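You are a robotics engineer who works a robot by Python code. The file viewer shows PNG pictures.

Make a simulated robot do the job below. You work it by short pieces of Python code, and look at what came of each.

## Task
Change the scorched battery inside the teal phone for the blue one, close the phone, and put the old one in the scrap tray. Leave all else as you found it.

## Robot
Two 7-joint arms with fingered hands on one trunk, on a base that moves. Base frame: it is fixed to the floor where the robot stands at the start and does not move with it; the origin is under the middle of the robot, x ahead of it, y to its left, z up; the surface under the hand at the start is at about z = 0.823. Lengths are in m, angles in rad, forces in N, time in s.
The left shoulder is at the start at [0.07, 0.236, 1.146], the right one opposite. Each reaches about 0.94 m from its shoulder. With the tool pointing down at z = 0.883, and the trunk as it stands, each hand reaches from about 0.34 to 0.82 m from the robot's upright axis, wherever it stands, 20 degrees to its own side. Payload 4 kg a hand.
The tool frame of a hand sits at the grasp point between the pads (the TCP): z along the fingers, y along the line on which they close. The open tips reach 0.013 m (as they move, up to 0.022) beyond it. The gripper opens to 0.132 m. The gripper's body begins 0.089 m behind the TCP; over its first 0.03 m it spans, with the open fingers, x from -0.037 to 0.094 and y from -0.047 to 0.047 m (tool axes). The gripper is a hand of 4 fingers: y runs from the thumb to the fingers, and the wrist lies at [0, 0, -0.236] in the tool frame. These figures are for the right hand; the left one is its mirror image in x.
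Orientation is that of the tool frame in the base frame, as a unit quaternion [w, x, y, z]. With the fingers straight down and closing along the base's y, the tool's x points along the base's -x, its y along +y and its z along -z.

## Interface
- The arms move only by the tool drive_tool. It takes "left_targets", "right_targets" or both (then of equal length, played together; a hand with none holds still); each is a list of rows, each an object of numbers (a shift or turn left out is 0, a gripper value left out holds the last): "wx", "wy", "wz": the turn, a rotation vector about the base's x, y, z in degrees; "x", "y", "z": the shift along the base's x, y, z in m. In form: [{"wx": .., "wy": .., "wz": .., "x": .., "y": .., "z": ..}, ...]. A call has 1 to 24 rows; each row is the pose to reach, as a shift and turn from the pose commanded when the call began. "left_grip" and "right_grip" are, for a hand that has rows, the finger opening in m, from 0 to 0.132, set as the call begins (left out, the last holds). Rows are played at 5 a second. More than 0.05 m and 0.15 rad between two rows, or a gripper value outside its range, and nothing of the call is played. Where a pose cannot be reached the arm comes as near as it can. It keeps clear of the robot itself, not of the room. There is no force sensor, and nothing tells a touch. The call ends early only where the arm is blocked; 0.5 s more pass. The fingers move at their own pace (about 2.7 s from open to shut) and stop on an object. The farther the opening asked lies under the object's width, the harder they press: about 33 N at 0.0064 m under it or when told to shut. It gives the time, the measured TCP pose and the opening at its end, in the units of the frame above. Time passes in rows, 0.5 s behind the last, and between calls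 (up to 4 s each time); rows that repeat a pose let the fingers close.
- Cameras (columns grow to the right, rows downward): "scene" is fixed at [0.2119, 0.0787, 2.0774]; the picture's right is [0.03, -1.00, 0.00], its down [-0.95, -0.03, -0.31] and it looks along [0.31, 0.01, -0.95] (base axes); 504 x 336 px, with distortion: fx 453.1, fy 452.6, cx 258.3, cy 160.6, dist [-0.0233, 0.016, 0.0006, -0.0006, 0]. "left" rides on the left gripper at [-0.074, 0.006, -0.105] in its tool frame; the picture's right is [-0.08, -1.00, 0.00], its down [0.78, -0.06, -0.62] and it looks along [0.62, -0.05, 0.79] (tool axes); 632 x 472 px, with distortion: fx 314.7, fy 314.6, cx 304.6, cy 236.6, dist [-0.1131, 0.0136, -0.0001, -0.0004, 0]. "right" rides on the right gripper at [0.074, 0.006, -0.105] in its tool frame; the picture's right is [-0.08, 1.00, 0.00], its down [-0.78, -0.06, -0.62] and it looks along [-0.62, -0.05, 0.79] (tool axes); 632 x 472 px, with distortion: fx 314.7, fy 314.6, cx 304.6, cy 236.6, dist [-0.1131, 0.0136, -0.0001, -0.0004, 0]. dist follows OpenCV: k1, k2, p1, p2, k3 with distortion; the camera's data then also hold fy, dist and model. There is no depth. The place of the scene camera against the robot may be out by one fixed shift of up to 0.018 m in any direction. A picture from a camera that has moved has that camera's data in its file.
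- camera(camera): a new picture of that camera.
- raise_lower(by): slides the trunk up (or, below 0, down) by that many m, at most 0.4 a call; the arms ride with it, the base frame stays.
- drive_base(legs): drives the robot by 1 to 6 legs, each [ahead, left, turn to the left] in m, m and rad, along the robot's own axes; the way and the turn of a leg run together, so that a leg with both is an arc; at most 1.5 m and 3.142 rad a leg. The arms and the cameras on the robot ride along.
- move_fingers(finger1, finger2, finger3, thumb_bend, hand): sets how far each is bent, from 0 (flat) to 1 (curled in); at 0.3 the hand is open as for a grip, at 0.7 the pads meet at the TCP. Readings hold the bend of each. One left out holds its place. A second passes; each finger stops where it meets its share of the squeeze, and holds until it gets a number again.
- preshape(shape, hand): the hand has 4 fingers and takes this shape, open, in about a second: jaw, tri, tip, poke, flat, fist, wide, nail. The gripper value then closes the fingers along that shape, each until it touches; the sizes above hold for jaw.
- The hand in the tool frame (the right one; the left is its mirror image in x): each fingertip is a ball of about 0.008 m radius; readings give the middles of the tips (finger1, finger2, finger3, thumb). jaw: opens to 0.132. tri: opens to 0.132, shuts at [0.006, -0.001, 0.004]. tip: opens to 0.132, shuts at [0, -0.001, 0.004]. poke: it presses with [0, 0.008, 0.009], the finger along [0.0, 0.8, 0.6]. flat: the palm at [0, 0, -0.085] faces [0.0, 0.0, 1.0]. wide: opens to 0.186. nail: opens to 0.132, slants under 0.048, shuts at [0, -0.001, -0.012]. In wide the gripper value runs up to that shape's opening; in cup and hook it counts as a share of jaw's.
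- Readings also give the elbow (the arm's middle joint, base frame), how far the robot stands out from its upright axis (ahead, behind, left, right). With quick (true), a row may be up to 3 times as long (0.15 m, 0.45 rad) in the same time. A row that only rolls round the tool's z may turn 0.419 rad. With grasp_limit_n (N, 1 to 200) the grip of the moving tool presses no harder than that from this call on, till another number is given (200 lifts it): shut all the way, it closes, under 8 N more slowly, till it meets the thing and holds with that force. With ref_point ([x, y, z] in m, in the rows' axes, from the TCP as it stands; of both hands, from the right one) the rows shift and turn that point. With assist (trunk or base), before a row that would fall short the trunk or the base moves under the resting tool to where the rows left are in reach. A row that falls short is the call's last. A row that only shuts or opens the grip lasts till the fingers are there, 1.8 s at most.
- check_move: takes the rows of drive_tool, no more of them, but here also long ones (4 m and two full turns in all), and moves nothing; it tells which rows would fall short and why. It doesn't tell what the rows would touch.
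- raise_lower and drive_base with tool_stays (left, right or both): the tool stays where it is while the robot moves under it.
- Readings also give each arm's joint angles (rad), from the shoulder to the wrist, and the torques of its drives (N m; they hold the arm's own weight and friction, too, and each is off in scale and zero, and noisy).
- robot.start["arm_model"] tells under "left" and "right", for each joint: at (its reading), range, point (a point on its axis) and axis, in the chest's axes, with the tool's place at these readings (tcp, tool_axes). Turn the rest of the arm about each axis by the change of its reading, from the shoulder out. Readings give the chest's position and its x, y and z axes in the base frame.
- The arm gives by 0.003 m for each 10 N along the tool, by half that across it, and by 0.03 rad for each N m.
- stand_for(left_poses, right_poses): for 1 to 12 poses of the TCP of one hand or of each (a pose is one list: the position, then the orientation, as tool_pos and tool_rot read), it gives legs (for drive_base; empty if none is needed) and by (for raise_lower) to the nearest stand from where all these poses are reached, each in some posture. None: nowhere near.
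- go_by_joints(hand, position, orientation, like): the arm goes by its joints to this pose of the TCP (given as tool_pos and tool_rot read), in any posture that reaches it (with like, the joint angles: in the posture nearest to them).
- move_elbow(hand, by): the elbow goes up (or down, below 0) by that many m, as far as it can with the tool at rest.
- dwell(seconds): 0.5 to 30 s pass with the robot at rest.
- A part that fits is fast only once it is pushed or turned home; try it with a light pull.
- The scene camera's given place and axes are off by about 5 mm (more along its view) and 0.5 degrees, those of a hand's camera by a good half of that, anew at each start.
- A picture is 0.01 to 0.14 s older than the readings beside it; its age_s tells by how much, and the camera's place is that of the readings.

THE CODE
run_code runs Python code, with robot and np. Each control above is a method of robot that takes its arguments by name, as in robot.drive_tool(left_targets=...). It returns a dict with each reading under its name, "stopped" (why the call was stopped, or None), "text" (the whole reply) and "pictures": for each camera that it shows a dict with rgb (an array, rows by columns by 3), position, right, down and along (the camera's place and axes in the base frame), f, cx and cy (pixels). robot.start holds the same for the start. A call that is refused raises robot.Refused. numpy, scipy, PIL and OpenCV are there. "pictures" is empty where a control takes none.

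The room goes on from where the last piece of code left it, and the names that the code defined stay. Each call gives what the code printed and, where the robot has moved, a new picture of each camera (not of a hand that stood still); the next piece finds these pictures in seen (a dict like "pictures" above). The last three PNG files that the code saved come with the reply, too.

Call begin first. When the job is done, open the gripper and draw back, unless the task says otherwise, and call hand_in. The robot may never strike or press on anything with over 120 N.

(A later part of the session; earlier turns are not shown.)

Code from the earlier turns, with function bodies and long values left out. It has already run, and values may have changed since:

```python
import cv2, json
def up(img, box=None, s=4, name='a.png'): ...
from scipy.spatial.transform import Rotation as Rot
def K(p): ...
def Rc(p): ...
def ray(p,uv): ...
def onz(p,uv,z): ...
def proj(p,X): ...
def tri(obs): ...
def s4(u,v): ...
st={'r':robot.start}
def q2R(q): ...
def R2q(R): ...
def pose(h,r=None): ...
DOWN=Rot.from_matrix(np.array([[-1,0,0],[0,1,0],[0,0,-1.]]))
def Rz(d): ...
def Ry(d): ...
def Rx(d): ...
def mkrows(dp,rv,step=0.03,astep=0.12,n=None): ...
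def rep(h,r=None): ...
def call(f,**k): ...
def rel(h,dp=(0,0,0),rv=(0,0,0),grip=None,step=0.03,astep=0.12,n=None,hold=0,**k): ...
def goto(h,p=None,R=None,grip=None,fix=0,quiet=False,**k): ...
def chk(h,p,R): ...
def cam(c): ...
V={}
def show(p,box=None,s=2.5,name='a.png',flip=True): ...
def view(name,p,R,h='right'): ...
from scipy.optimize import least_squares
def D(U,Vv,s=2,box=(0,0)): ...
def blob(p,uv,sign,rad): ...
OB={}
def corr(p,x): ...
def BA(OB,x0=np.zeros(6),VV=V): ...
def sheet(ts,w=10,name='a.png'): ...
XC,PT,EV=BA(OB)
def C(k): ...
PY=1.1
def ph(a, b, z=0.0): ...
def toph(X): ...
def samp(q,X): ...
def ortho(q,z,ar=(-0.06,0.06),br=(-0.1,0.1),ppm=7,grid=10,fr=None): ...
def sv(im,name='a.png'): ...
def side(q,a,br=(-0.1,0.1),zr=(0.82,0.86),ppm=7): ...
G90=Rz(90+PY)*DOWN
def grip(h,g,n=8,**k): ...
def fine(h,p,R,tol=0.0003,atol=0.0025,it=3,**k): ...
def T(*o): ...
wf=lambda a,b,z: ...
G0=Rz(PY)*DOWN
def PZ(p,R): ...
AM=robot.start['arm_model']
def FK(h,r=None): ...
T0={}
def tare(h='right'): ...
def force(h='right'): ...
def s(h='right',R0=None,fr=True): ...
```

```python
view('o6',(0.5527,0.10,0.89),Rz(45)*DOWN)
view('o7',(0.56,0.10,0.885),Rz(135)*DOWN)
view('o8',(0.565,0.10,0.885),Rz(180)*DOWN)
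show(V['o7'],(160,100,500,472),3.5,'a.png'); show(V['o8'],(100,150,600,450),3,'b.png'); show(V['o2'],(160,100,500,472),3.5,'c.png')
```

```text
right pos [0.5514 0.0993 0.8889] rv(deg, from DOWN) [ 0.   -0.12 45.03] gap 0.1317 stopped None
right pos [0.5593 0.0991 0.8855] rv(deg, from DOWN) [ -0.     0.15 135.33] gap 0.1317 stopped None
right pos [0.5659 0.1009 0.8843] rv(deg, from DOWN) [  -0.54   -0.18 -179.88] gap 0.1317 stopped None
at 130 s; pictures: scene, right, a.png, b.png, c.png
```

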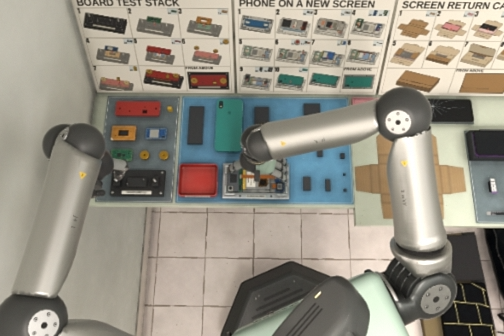

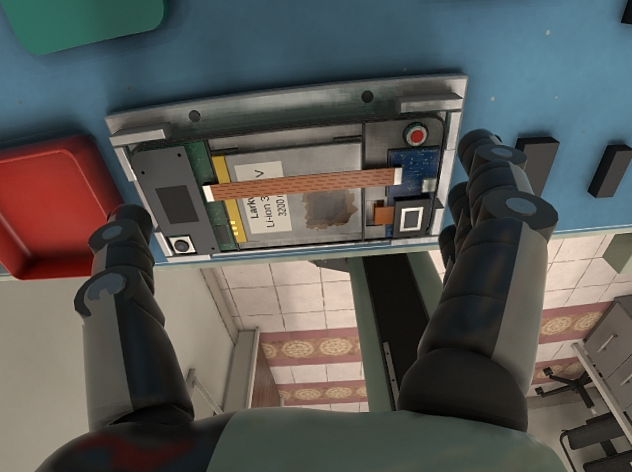

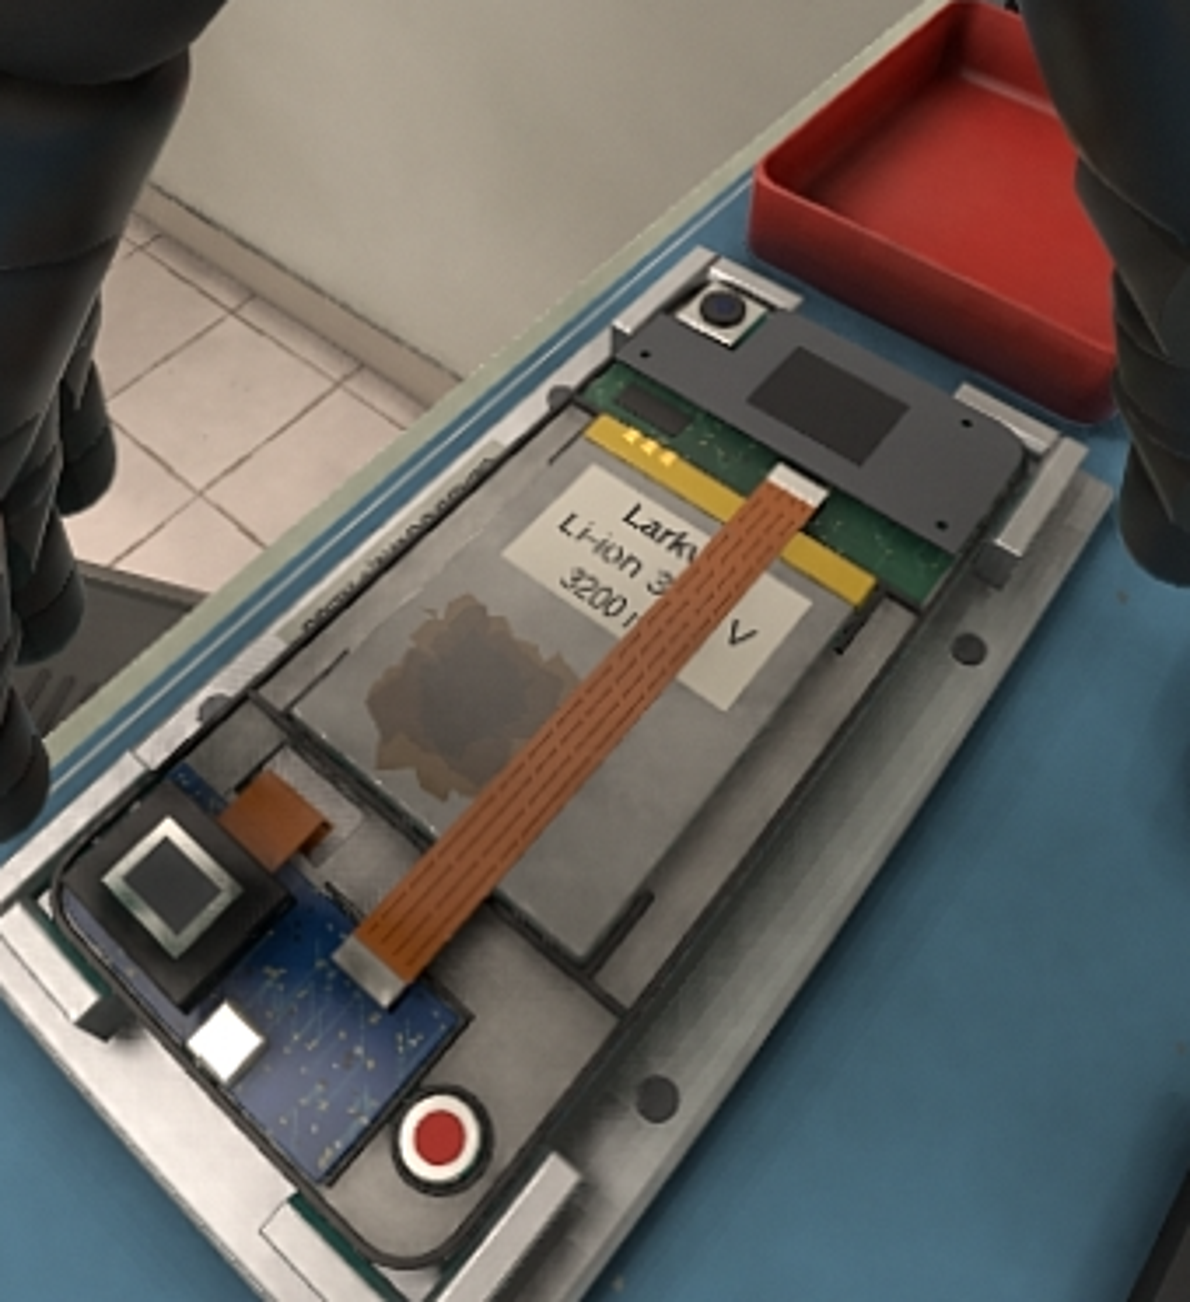

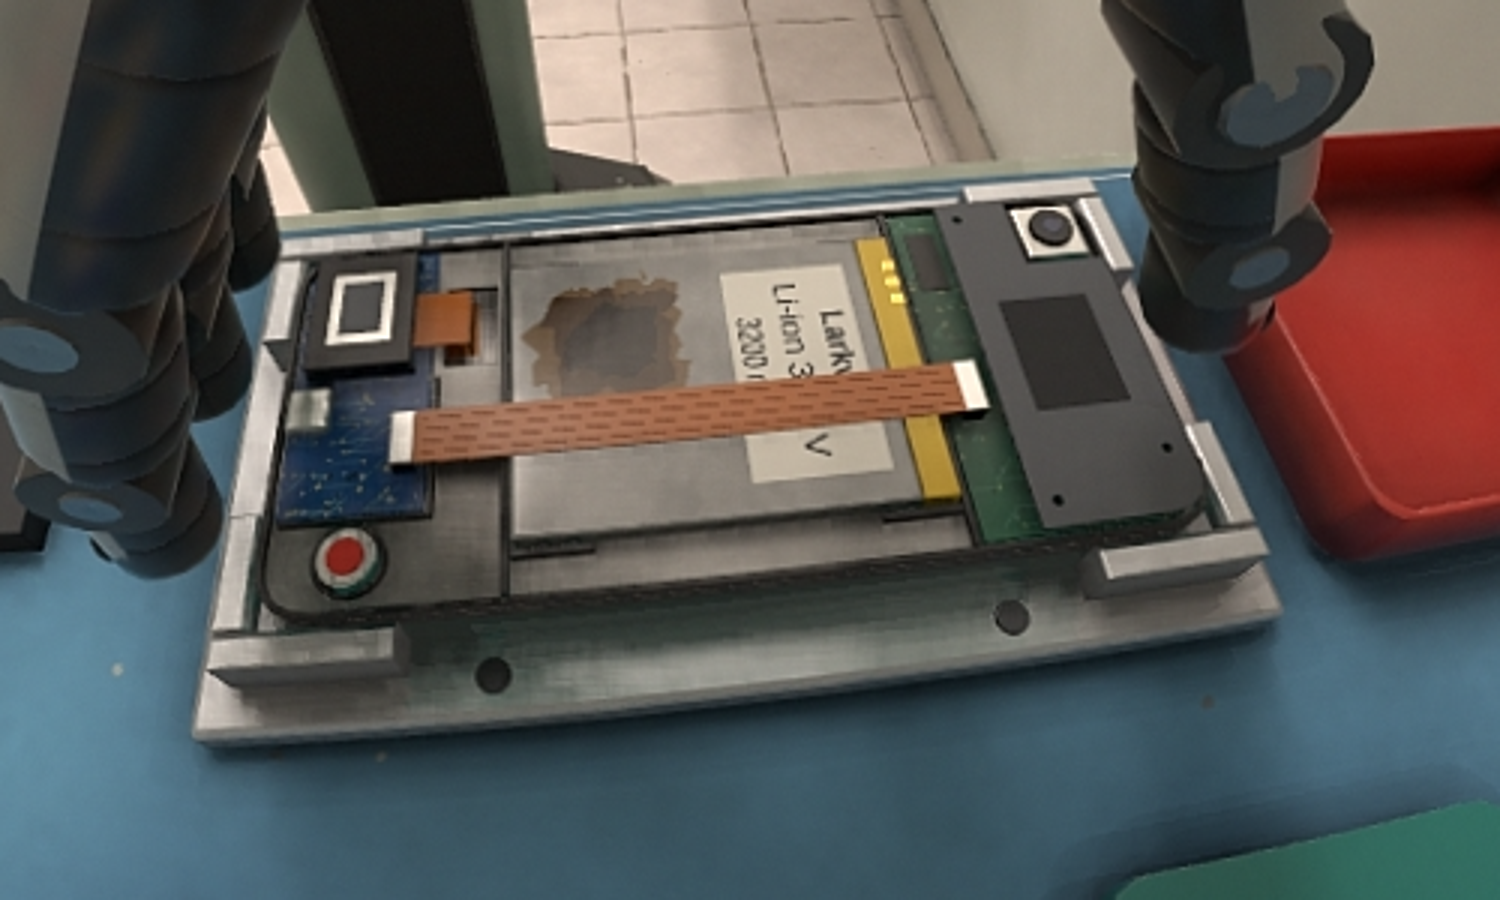

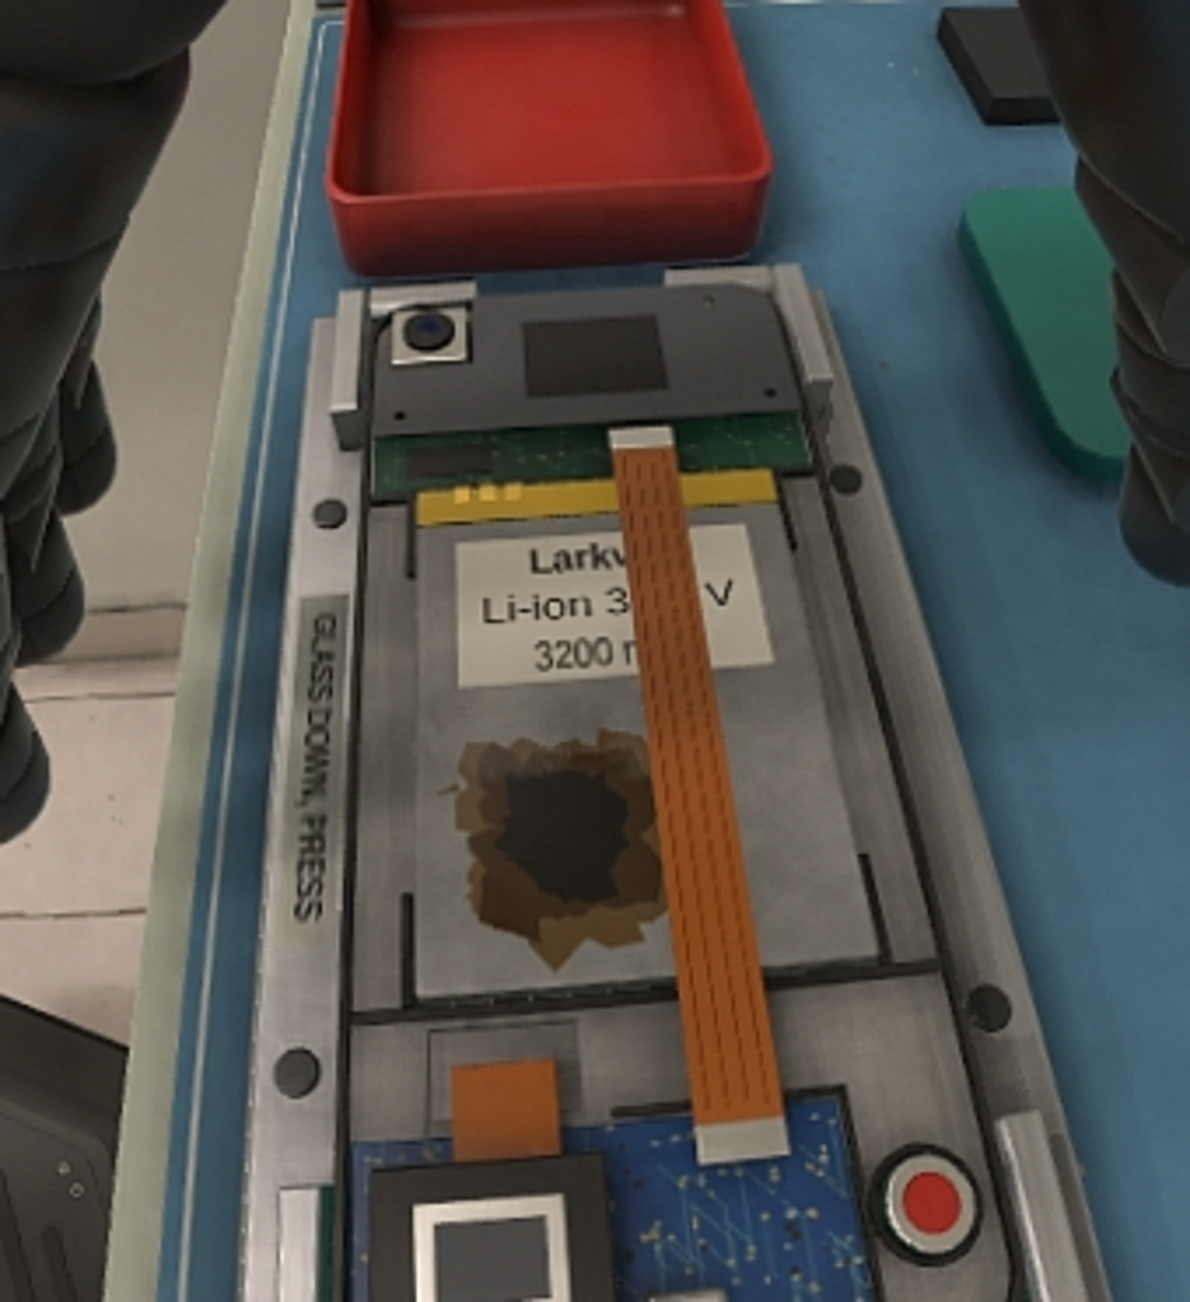

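```python
o2={'o1':((180,100),4,dict(H1=(329,454),H2=(303,920),H3=(821,423),H4=(938,870),D1=(395,357),D2=(745,336),D3=(688,258),R=(872,1000),S1=(990,1433),LA=(450,463),LB=(718,447),LC=(452,584),LD=(742,563),XA=(594,368),XB=(651,365),XC=(664,963),XD=(745,959))),
'o2':((160,100),3.5,dict(H1=(329,514),H2=(296,1072),H3=(846,479),H4=(988,1006),D1=(399,415),D2=(769,392),D3=(707,300),R=(931,1203),LA=(456,543),LB=(743,523),LC=(458,688),LD=(775,662),XA=(610,431),XB=(672,427),XC=(699,1165),XD=(790,1154))),
'o3':((160,100),3.5,dict(H1=(337,277),H2=(345,775),H3=(823,250),H4=(895,732),D1=(401,191),D2=(757,173),D3=(703,65),R=(830,886),LA=(461,330),LB=(725,314),LC=(467,469),LD=(743,450),XA=(602,213),XB=(661,210),XC=(660,857),XD=(728,852),S1=(886,1167),S2=(1093,1283))),
'o4':((100,150),3,dict(H1=(462,737),H2=(999,688),D1=(397,627),D2=(426,302),D3=(301,341),R=(1022,276),LA=(566,560),LB=(564,331),LC=(717,548),LD=(692,323),XA=(453,428),XB=(455,377),XC=(1034,385),XD=(1019,337))),
'o5':((130,220),3.6,dict(H1=(393,581),H2=(1160,509),D1=(327,399),D2=(415,190),D3=(271,216),R=(1103,151),LA=(556,343),LB=(572,200),LC=(746,328),LD=(720,191),XA=(433,257),XB=(440,227),XC=(1126,204),XD=(1103,177))),
'o7':((160,100),3.5,dict(H3=(968,649),H4=(657,1098),D1=(644,354),D2=(941,524),D3=(966,423),R=(439,1137),LA=(592,464),LB=(811,602),LC=(501,553),LD=(727,711),XA=(779,461),XB=(828,490),XC=(332,957),XD=(389,1008))),
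'o8':((100,150),3,dict(H3=(1011,617),H4=(493,675),D1=(956,219),D2=(1057,499),D3=(1167,447),R=(344,555),LA=(841,263),LB=(893,470),LC=(721,273),LD=(752,482),XA=(974,360),XB=(989,407),XC=(391,412),XD=(390,464),S1=(117,669)))}
for k,(box,sc,o) in o2.items():
    for n,uv in o.items(): OB[k,n]=D(uv[0],uv[1],sc,box)
def BA(OB,x0=np.zeros(6),VV=V,sp=0.0007,sr=0.001):
    names=sorted({n for k,n in OB}); views=sorted({k for k,n in OB})
    X0=np.array([tri([(corr(VV[k],x0),OB[k,n]) for k in views if (k,n) in OB])[0] for n in names])
    NS={k:[j for j,n in enumerate(names) if (k,n) in OB] for k in views}
    UV={k:np.array([OB[k,names[j]] for j in NS[k]]) for k in views}
    def res(z):
        x=z[:6]; X=z[6:6+3*len(names)].reshape(-1,3); E=z[6+3*len(names):].reshape(-1,6)
        out=[]
        for i,k in enumerate(views):
            q=corr(corr(VV[k],x),E[i])
            out.append(((proj(q,X[NS[k]]).reshape(-1,2)-UV[k])/0.25).ravel())
        out.append((E[:,:3]/sp).ravel()); out.append((E[:,3:]/sr).ravel())
        out.append(x[:3]/0.004); out.append(x[3:]/0.008)
        return np.concatenate(out)
    s_=least_squares(res,np.r_[x0,X0.ravel(),np.zeros(6*len(views))],loss='soft_l1',f_scale=2,x_scale=1e-3,max_nfev=25)
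    z=s_.x; cov=np.linalg.inv(s_.jac.T@s_.jac); sd=np.sqrt(np.diag(cov))
    X=z[6:6+3*len(names)].reshape(-1,3)
    print('x',z[:6],'sd',sd[:6],'rms px',np.sqrt(np.mean(s_.fun[:2*len(OB)]**2))*0.25)
    for j,n in enumerate(names): print(n,X[j],np.round(toph(X[j])*1000,2))
    E=z[6+3*len(names):].reshape(-1,6)
    for i,k in enumerate(views): print(k,np.round(E[i]*1000,1))
    return z[:6],dict(zip(names,X)),dict(zip(views,E))
XC,PT,EV=BA(OB,XC)
```

```text
x [ 0.0043  0.0021 -0.0046  0.0024  0.0037 -0.0035] sd [0.0003 0.0006 0.0008 0.0009 0.0014 0.0015] rms px 0.20541167607412028
C [0.5522 0.1449 0.8494] [  0.2   38.01 849.38]
D1 [0.5206 0.1581 0.8465] [-31.07  51.83 846.51]
D2 [0.5828 0.1593 0.8465] [ 31.11  51.82 846.52]
D3 [0.5754 0.1823 0.8464] [ 24.11  74.95 846.37]
F [0.5252 0.1649 0.8499] [-26.41  58.56 849.92]
H1 [0.507  0.15   0.8311] [-44.9   43.94 831.09]
H2 [0.5086 0.0617 0.8312] [-44.93 -44.37 831.2 ]
H3 [0.5971 0.1514 0.8315] [ 45.29  43.61 831.53]
H4 [0.5988 0.0634 0.8313] [ 45.26 -44.42 831.34]
LA [0.5303 0.1317 0.8467] [-21.9   25.25 846.67]
LB [0.5745 0.1325 0.8467] [ 22.24  25.18 846.66]
LC [0.5308 0.1076 0.8467] [-21.88   1.15 846.67]
LD [0.575  0.1085 0.8467] [ 22.35   1.15 846.73]
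R [0.5822 0.041  0.8456] [ 28.25 -66.47 845.59]
S1 [ 0.5928 -0.0066  0.8223] [  37.87 -114.27  822.3 ]
S2 [ 0.6259 -0.0293  0.8223] [  70.59 -137.55  822.26]
S3 [ 0.6595 -0.0458  0.8222] [ 103.89 -154.73  822.22]
S4 [ 0.6835 -0.0559  0.8225] [ 127.68 -165.28  822.46]
XA [0.5551 0.1517 0.8475] [  3.21  44.76 847.5 ]
XB [0.565  0.152  0.8476] [ 13.21  44.81 847.6 ]
XC [0.557  0.047  0.8472] [  3.18 -59.93 847.18]
XD [0.5671 0.0472 0.8473] [ 13.27 -59.93 847.34]
a [-0.3  0.3 -0.2  0.2 -0.5  0.9]
b [-0.4  1.   0.2  0.5 -0.1  1.2]
d [ 0.   0.8 -0.1  0.3 -0.4  0.3]
e [ 0.5 -0.4  0.4 -0.1 -0.5  0.1]
f [ 0.2 -0.2 -0.3 -0.1 -0.2  0.1]
g [ 0.   0.7 -1.   0.5  0.4 -0.8]
h [-0.2 -0.  -0.6 -0.  -0.1  0.4]
i [-0.7 -0.5  0.6  0.   0.4  0.3]
j [ 0.4 -0.6 -0.1 -0.2  0.  -0.3]
k [ 1.1  0.7  0.6  0.5 -0.2 -0.9]
o1 [ 0.  -1.   1.  -1.1  0.1 -0.3]
o2 [-0.8  0.   0.1  0.1 -0.2  0.5]
o3 [ 0.2 -0.1  0.3 -0.6  0.   0.1]
o4 [-0.3 -0.6 -0.8 -0.5  0.8 -0.6]
o5 [ 0.8  0.6 -0.9  0.6 -0.5 -0.7]
o7 [-0.1 -1.   0.2 -0.2  0.8 -1. ]
o8 [-0.2  0.   0.1 -0.1  0.1  1.2]
pp [ 0.1 -0.1 -0.1 -0.  -0.  -0. ]
s [-0.   0.4  0.3  0.3  0.3 -0.6]
at 130 s; pictures: none, as the robot has not moved
```

```python
sv(np.vstack([ortho(C('o3'),0.8466,ar=(-0.045,0.045),br=(-0.088,0.088),ppm=8),ortho(C('o4'),0.8466,ar=(-0.045,0.045),br=(-0.088,0.088),ppm=8)]),'a.png')
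sv(np.vstack([side(C('o5'),a,br=(-0.07,0.06),zr=(0.836,0.852),ppm=11) for a in (0.0032,-0.028,-0.037)]+[side(C('o8'),a,br=(-0.07,0.06),zr=(0.836,0.852),ppm=11) for a in (0.0132,0.028)]),'b.png')
goto('right',ph(0.0082,-0.0076,0.885),G90,step=0.025,astep=0.1)
call('preshape',shape='nail',hand='right'); grip('right',0.02,n=14)
V['nl']=cam('right'); show(V['nl'],(230,200,430,300),7,'c.png')
```

```text
right pos [0.5606 0.0991 0.8868] rv(deg, from DOWN) [-0.13  0.38 91.3 ] gap 0.1317 stopped None
grip 0.02 gap 0.0205 tips [[0.0235, 0.1006, -0.0105], [-0.0007, 0.0177, -0.011], [-0.0235, 0.1009, -0.0082], [-0.0002, -0.0201, -0.0124]] [0.02, 0.7, 0.03, 0.53]
at 140 s; pictures: scene, right, a.png, b.png, c.png
```

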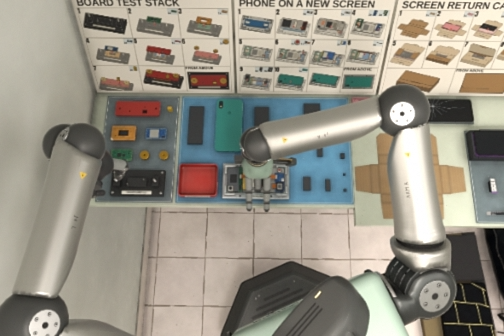

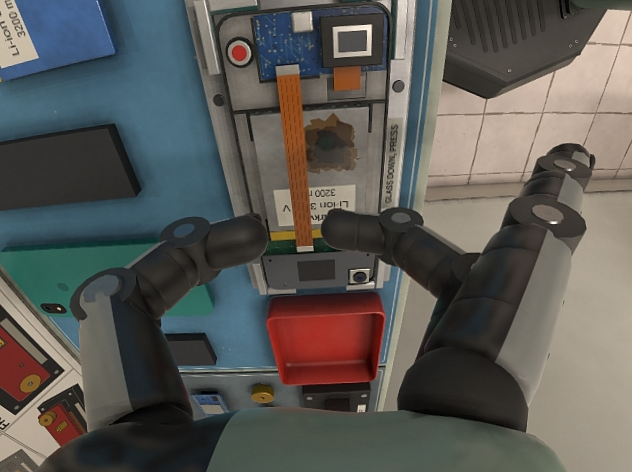

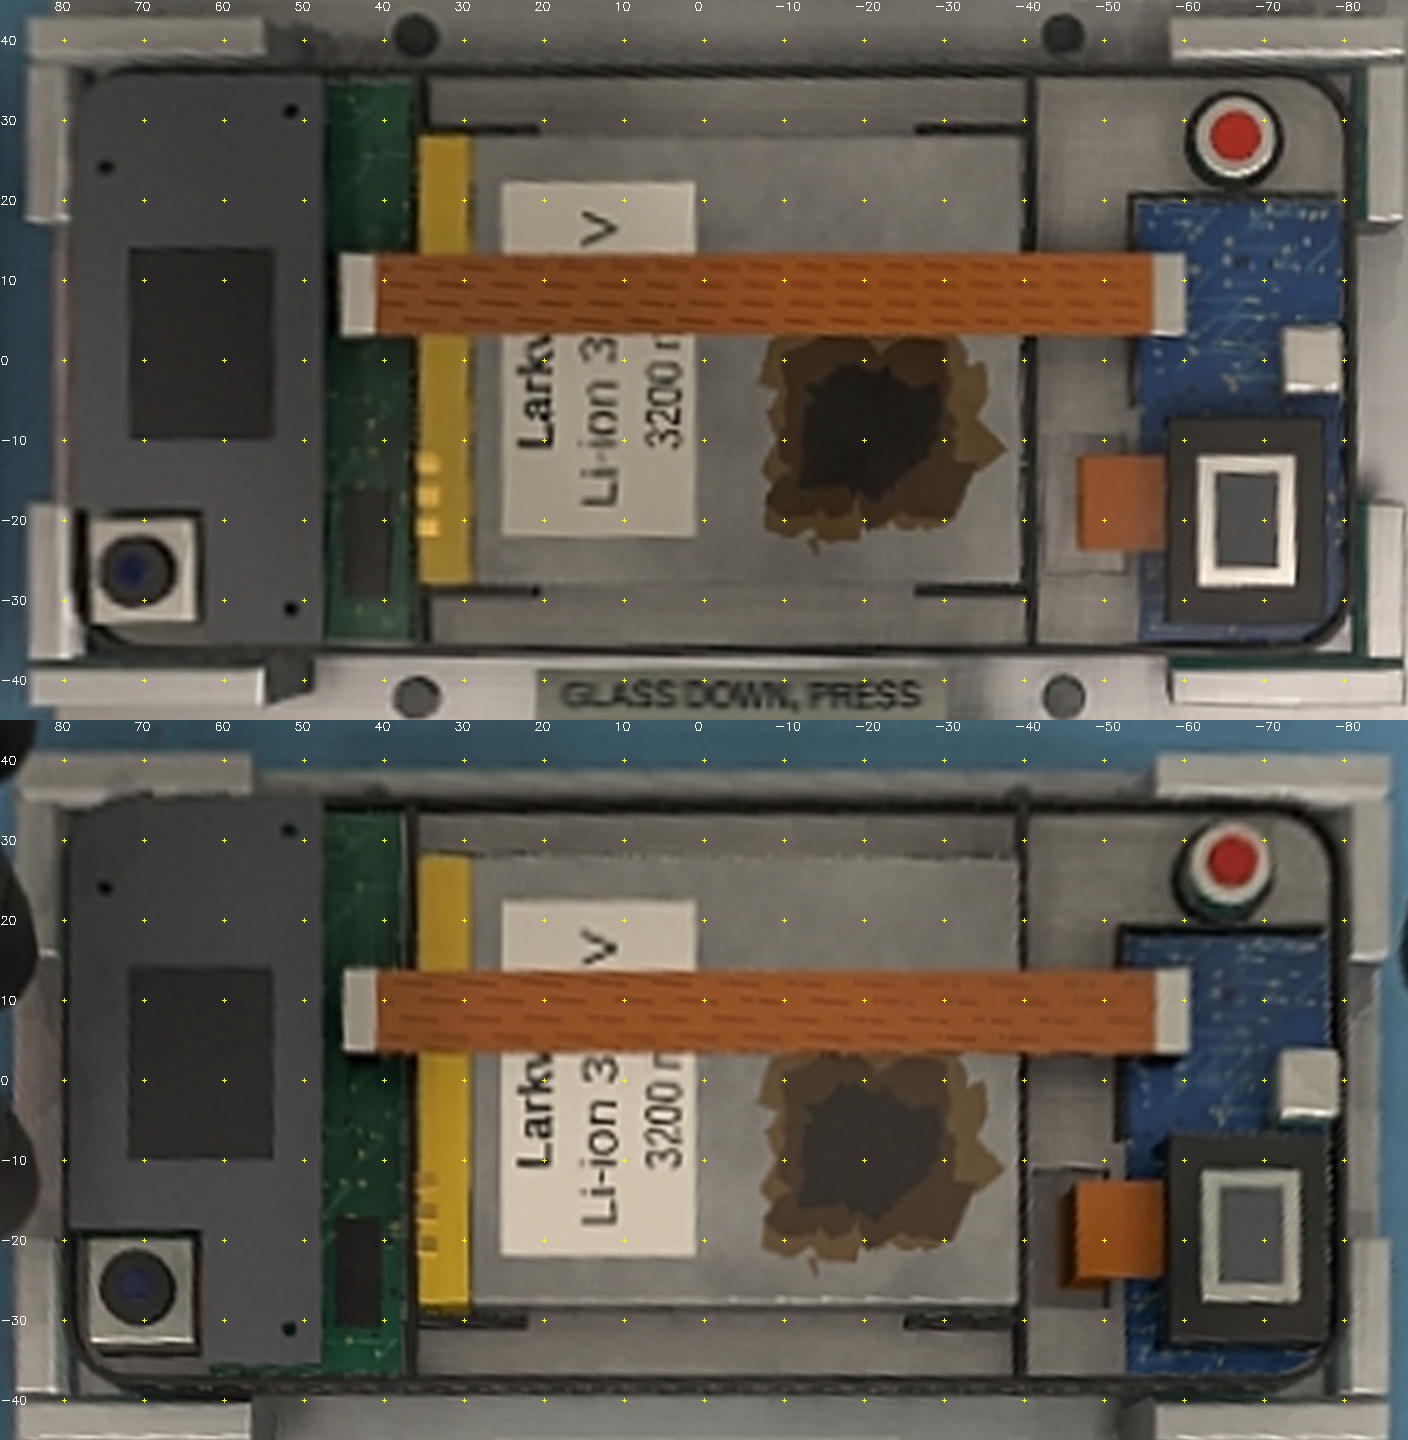

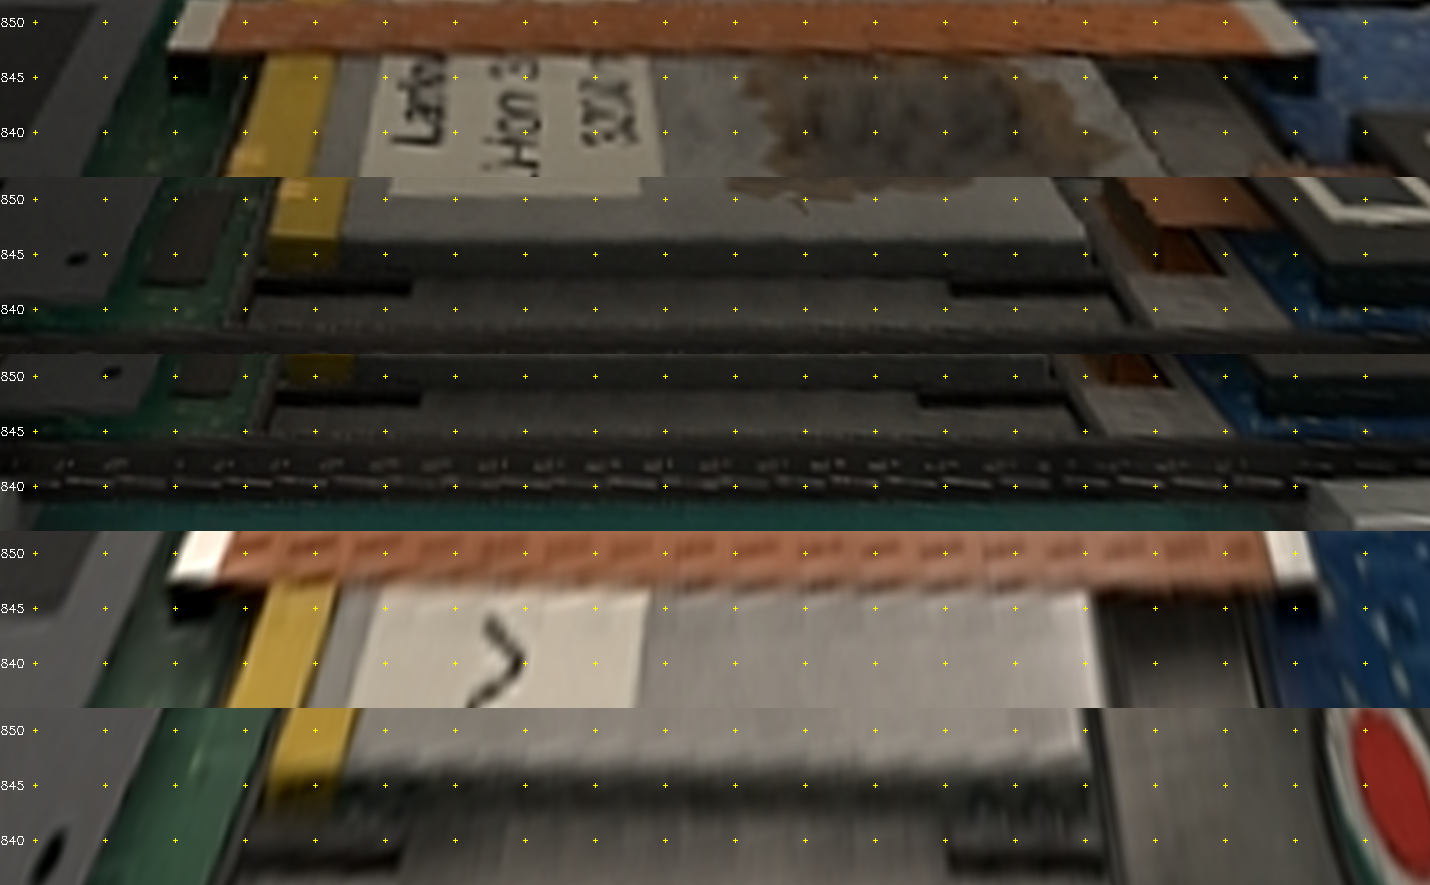

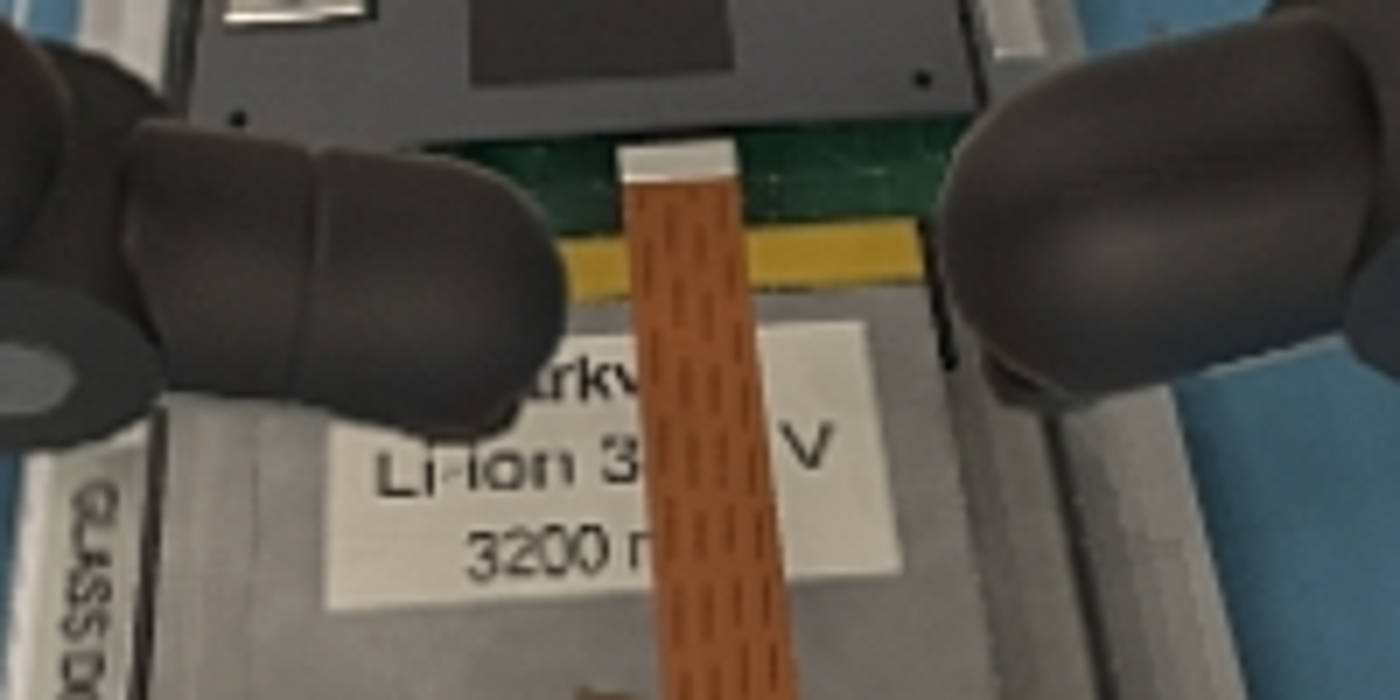

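```python
FE={n:(PT[n],r_) for n,r_ in dict(D1=2.5,D2=2.5,D3=2.5,R=4.5,H1=3.5,H2=3.5,H3=3.5,H4=3.5,S1=2.5,S2=2.5,S3=2.5,S4=2.5).items()}
for n,(a,b,z,r_) in dict(P1=(14,72,846.6,3),P2=(14,54,846.6,3),P3=(-10,72,846.6,3),P4=(-10,54,846.6,3),K1=(-12,-61.5,846.6,3),K2=(-28,-61.5,846.6,3),K3=(-12,-74,846.6,3),K4=(-28,-74,846.6,3),M=(-26,71,847.5,5)).items():
    FE[n]=(ph(a/1e3,b/1e3,z/1e3),r_)
def patch(q,X,r_,ppm=8):
    g=np.arange(-r_*ppm,r_*ppm+1)/ppm/1e3; B,A=np.meshgrid(g,g)
    return samp(q,np.stack([X[0]+A,X[1]+B,X[2]+0*A],-1)).astype(np.float32)
def inview(q,X,m=8):
    u=proj(q,X); c=(X-q['position'])@Rc(q).T
    return c[2]>0.03 and np.hypot(c[0],c[1])/c[2]<1.5 and m<u[0]<631-m and m<u[1]<471-m
def match(qr,Xr,q,X,r_,sr=2.5,ppm=8):
    t=patch(qr,Xr,r_); w=patch(q,X,r_+sr)
    m=cv2.matchTemplate(w,t,cv2.TM_CCOEFF_NORMED); _,mx,_,(j,i)=cv2.minMaxLoc(m)
    if not(0<i<m.shape[0]-1 and 0<j<m.shape[1]-1): return None,0
    di=0.5*(m[i-1,j]-m[i+1,j])/(m[i-1,j]-2*m[i,j]+m[i+1,j]); dj=0.5*(m[i,j-1]-m[i,j+1])/(m[i,j-1]-2*m[i,j]+m[i,j+1])
    c=(m.shape[0]-1)/2
    return X+np.array([i+di-c,j+dj-c,0])/ppm/1e3,mx
REFS=['o3','o1','o2']
def track(p,refs=None,fe=None,thr=0.85,verbose=False,sr=2.5):
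    q=corr(p,XC); Xs=[];U=[];nm=[]
    for n,(X,r_) in (fe or FE).items():
        if not inview(q,X): continue
        best=(None,0)
        for k in (refs or REFS):
            qr=C(k)
            if not inview(qr,X): continue
            Y,sc=match(qr,X,q,X,r_,sr)
            if sc>best[1]: best=(Y,sc)
        if best[1]>thr: Xs.append(X);U.append(proj(q,best[0]));nm.append(n)
    if len(Xs)<3: print('track failed',nm); return q
    Xs=np.array(Xs);U=np.array(U)
    f=lambda e: np.r_[((proj(corr(q,e),Xs)-U)/0.25).ravel(),e[:3]/0.001,e[3:]/0.001]
    e=least_squares(f,np.zeros(6),loss='cauchy',f_scale=2,x_scale=1e-3).x
    q2=corr(q,e); rs=np.linalg.norm(proj(q2,Xs)-U,axis=1)
    if verbose: print(dict(zip(nm,np.round(rs,2))))
    q2['n']=int((rs<0.7).sum()); return q2
# camera pose in the tool frame (given), averaged
cs=[];Rs=[]
for k in V:
    if 'tp' in V[k]:
        q=corr(V[k],XC); cs.append(V[k]['tR'].inv().apply(q['position']-V[k]['tp'])); Rs.append(V[k]['tR'].inv()*Rot.from_matrix(Rc(q).T))
CT=np.mean(cs,0); RT=Rot.concatenate(Rs).mean(); print(CT,np.std(cs,0))
def tool_of(q):
    R=Rot.from_matrix(Rc(q).T)*RT.inv(); return q['position']-R.apply(CT),R
def look(name=None,pr=True,**k):
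    p=cam('right'); q=track(p,**k); tp,tR=tool_of(q)
    if name: V[name]=p; Q[name]=q
    if pr: print('seen ph',np.round(toph(tp)*1000,2),'rot',np.round((tR*G90.inv()).as_rotvec(degrees=True),2),'n',q.get('n'),'| read',np.round(toph(pose('right')[0])*1000,1))
    return q
Q={}
look(verbose=True)
for d in [(0,0,-2),(0,0,-2),(0.5,0,0),(0.5,0,0),(-0.5,0,0),(-0.5,0,0),(0,0.5,0),(0,0.5,0),(0,-1,0),(0,0,-1),(0,0,0)]:
    rel('right',np.array(d)/1e3,n=1,hold=2); print(d,end=' '); look()
```

```text
[ 0.0746  0.0102 -0.1094] [0.0008 0.0007 0.0007]
{'D2': np.float64(0.11), 'D3': np.float64(0.12), 'R': np.float64(0.21), 'H2': np.float64(0.26), 'H4': np.float64(0.1), 'P1': np.float64(0.06), 'P2': np.float64(0.09), 'P3': np.float64(0.15), 'P4': np.float64(0.1), 'K1': np.float64(0.27), 'K2': np.float64(0.24), 'K3': np.float64(1.08), 'K4': np.float64(0.88), 'M': np.float64(0.09)}
seen ph [  8.35  -7.04 885.85] rot [-0.38  0.07  0.36] n 12 | read [  7.8  -8.  886.9]
(0, 0, -2) seen ph [  8.07  -7.11 884.15] rot [-0.45  0.12  0.37] n 13 | read [  8.2  -7.8 883.6]
(0, 0, -2) seen ph [  8.87  -7.12 882.28] rot [-0.42  0.17  0.41] n 13 | read [  8.9  -7.3 882. ]
(0.5, 0, 0) seen ph [  9.43  -7.01 881.54] rot [-0.44  0.08  0.37] n 13 | read [  9.1  -7.1 882.3]
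(0.5, 0, 0) seen ph [ 10.09  -7.05 881.77] rot [-0.43  0.19  0.4 ] n 13 | read [  9.   -6.8 881.4]
(-0.5, 0, 0) seen ph [  8.98  -7.21 881.56] rot [-0.36  0.11  0.4 ] n 15 | read [  9.2  -7.9 881.9]
(-0.5, 0, 0) seen ph [  9.18  -7.21 881.8 ] rot [-0.37  0.11  0.38] n 14 | read [  9.3  -8.  882. ]
(0, 0.5, 0) seen ph [  8.99  -7.19 881.14] rot [-0.44  0.14  0.38] n 14 | read [  8.6  -7.  881.3]
(0, 0.5, 0) seen ph [  8.52  -6.05 881.3 ] rot [-0.4   0.13  0.38] n 13 | read [  8.2  -5.8 882.5]
(0, -1, 0) seen ph [  8.19  -7.17 880.95] rot [-0.43  0.17  0.36] n 13 | read [  7.5  -8.  881.8]
(0, 0, -1) seen ph [  7.52  -7.02 880.37] rot [-0.44  0.13  0.39] n 12 | read [  6.9  -7.1 880.2]
(0, 0, 0) seen ph [  7.48  -7.04 880.35] rot [-0.45  0.15  0.38] n 13 | read [  6.9  -7.1 880.1]
at 148 s; pictures: scene, right
```

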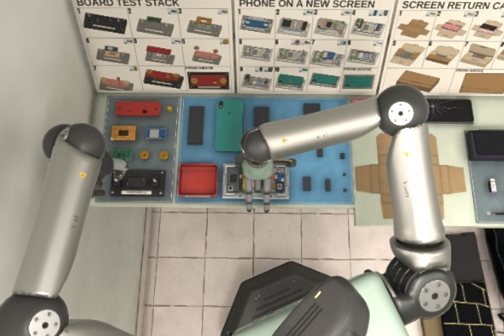

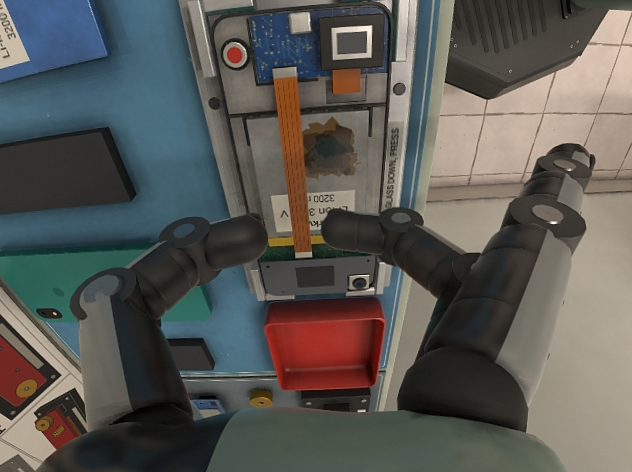

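```python
QT=dict(corr(V['nl'],XC)); QT['position']=CT.copy(); QT['right'],QT['down'],QT['along']=RT.as_matrix().T
def onplane(q,uv,n,d):
    r_=ray(q,uv)[0]; n=np.array(n,float); t=(d-n@q['position'])/(n@r_); return q['position']+t*r_
for nm,uv in dict(f_tip=(568,275),t_tip=(942,235),f_nail=(515,425),t_nail=(990,375),f_low=(480,440),t_low=(1030,408)).items():
    u=D(uv[0],uv[1],7,(230,200)); print(nm,np.round(onplane(QT,u,(1,0,0),0)*1000,1),np.round(onplane(QT,u,(1,0,0),0.003)*1000,1))
def servo(p,R=None,tol=0.0003,atol=0.15,it=5,zfree=False,**k):
    R=R or G90; p=np.array(p,float)
    for i in range(it+1):
        q=look(pr=False,**k); tp,tR=tool_of(q); e=p-tp; w=(R*tR.inv()).as_rotvec()
        if zfree: e[2]=0
        ok=np.abs(e[:2]).max()<tol and abs(e[2])<2*tol and np.abs(np.degrees(w)).max()<atol
        if ok or i==it: break
        g=1.0 if i==0 else 0.7
        rel('right',e*g,w*g,step=0.008,hold=2)
    print('servo',i,'ph',np.round(toph(tp)*1000,2),'rot',np.round(-np.degrees(w),2),'n',q.get('n'))
    return q
q=servo(ph(0.0085,-0.0076,0.853))
tare(); show(q,(200,130,460,400),5)
```

```text
f_tip [  0.   10.  -12.1] [  3.  10. -16.]
t_tip [  0.  -10.8 -13.5] [  3.  -10.  -17.4]
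f_nail [ 0.  13.8  2.6] [ 3.  13.7 -1.9]
t_nail [  0.  -15.2   0.7] [  3.  -14.2  -3.8]
f_low [ 0.  16.1  4. ] [ 3.  15.8 -0.6]
t_low [  0.  -18.2   4.6] [  3. -17.   0.]
servo 5 ph [  8.73  -8.01 852.94] rot [ 0.12 -0.07  0.05] n 14
at 152 s; pictures: scene, right, a.png
```

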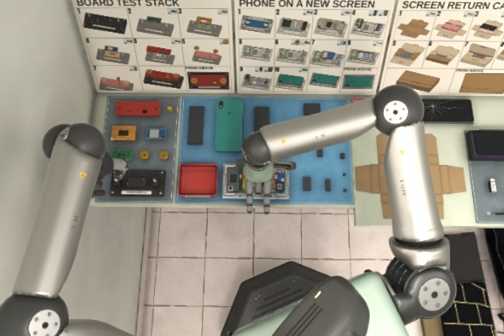

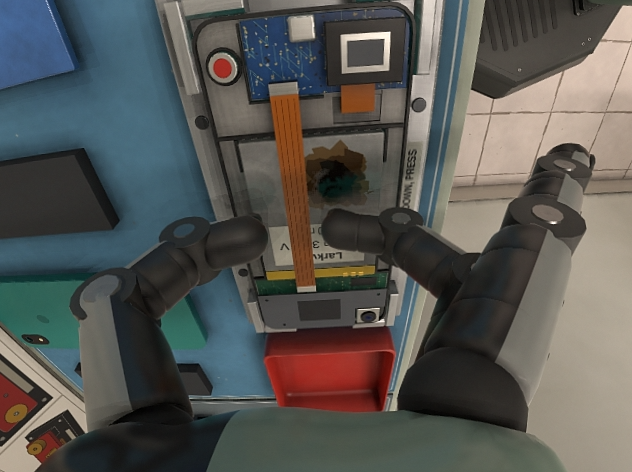

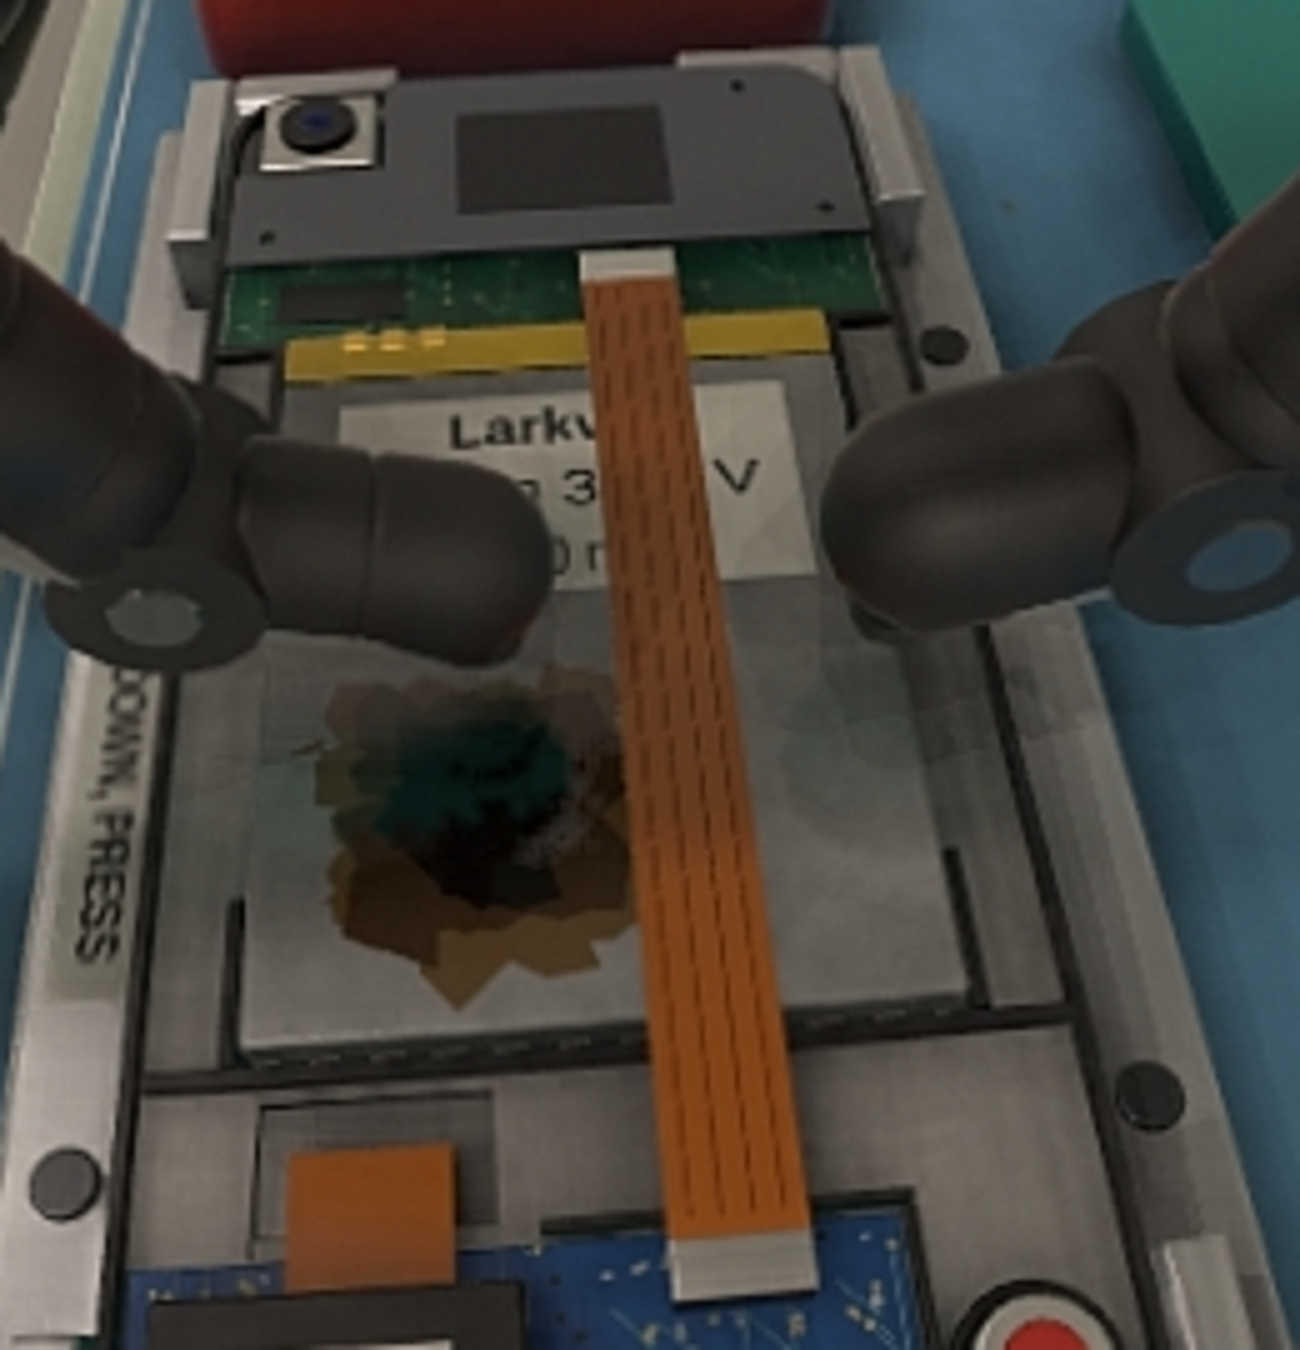

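```python
def stepdown(dz,tgt=None,g=0.6,**k):
    d=np.array([0,0,dz])
    if tgt is not None:
        tp,_=tool_of(st['q']); d[:2]=np.clip((tgt-tp)[:2]*g,-0.001,0.001)
    rel('right',d,n=1,hold=2); st['q']=look(pr=False,**k); tp,tR=tool_of(st['q']); F=force()
    ft=np.array(st['r']['right_fingertips'])*1000
    print('ph',np.round(toph(tp)*1000,2),'rot',np.round((tR*G90.inv()).as_rotvec(degrees=True),2),'n',st['q'].get('n'),'F',np.round(F,1),'tips',ft[1,1:],ft[3,1:])
    return F
st['q']=q; tg=ph(0.0078,-0.0076,0.85)
for dz in (-0.002,-0.002,-0.001,-0.001,-0.001,-0.001,-0.001):
    F=stepdown(dz,tg)
    if F[2]>4: break
show(st['q'],(200,130,460,400),5)
```

```text
ph [  8.26  -7.94 851.15] rot [0.14 0.04 0.05] n 14 F [ 0.4 -0.5 -0. ] tips [ 17.7 -11. ] [-20.1 -12.4]
ph [  7.71  -7.33 848.93] rot [ 0.21 -0.01  0.04] n 14 F [ 0.2 -0.5  2.6] tips [ 17.7 -11. ] [-20.1 -12.4]
ph [  7.31  -7.64 848.25] rot [0.14 0.03 0.06] n 14 F [ 0.5 -0.3 -0.3] tips [ 17.7 -11. ] [-20.1 -12.4]
ph [  7.96  -7.57 846.31] rot [ 0.08 -0.03  0.07] n 14 F [ 0.  -0.3  0.2] tips [ 17.7 -11. ] [-20.1 -12.4]
ph [  7.69  -7.83 845.7 ] rot [ 0.11 -0.02  0.07] n 10 F [-0.  -0.6  0.2] tips [ 17.7 -11. ] [-20.1 -12.4]
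ph [  7.95  -7.9  844.55] rot [0.15 0.04 0.07] n 14 F [ 0.3 -0.8  1.3] tips [ 17.7 -11. ] [-20.1 -12.4]
ph [  7.88  -6.9  843.57] rot [ 0.13 -0.06  0.07] n 14 F [-0.1 -0.1  2. ] tips [ 17.7 -11. ] [-20.1 -12.4]
at 157 s; pictures: scene, right, a.png
```

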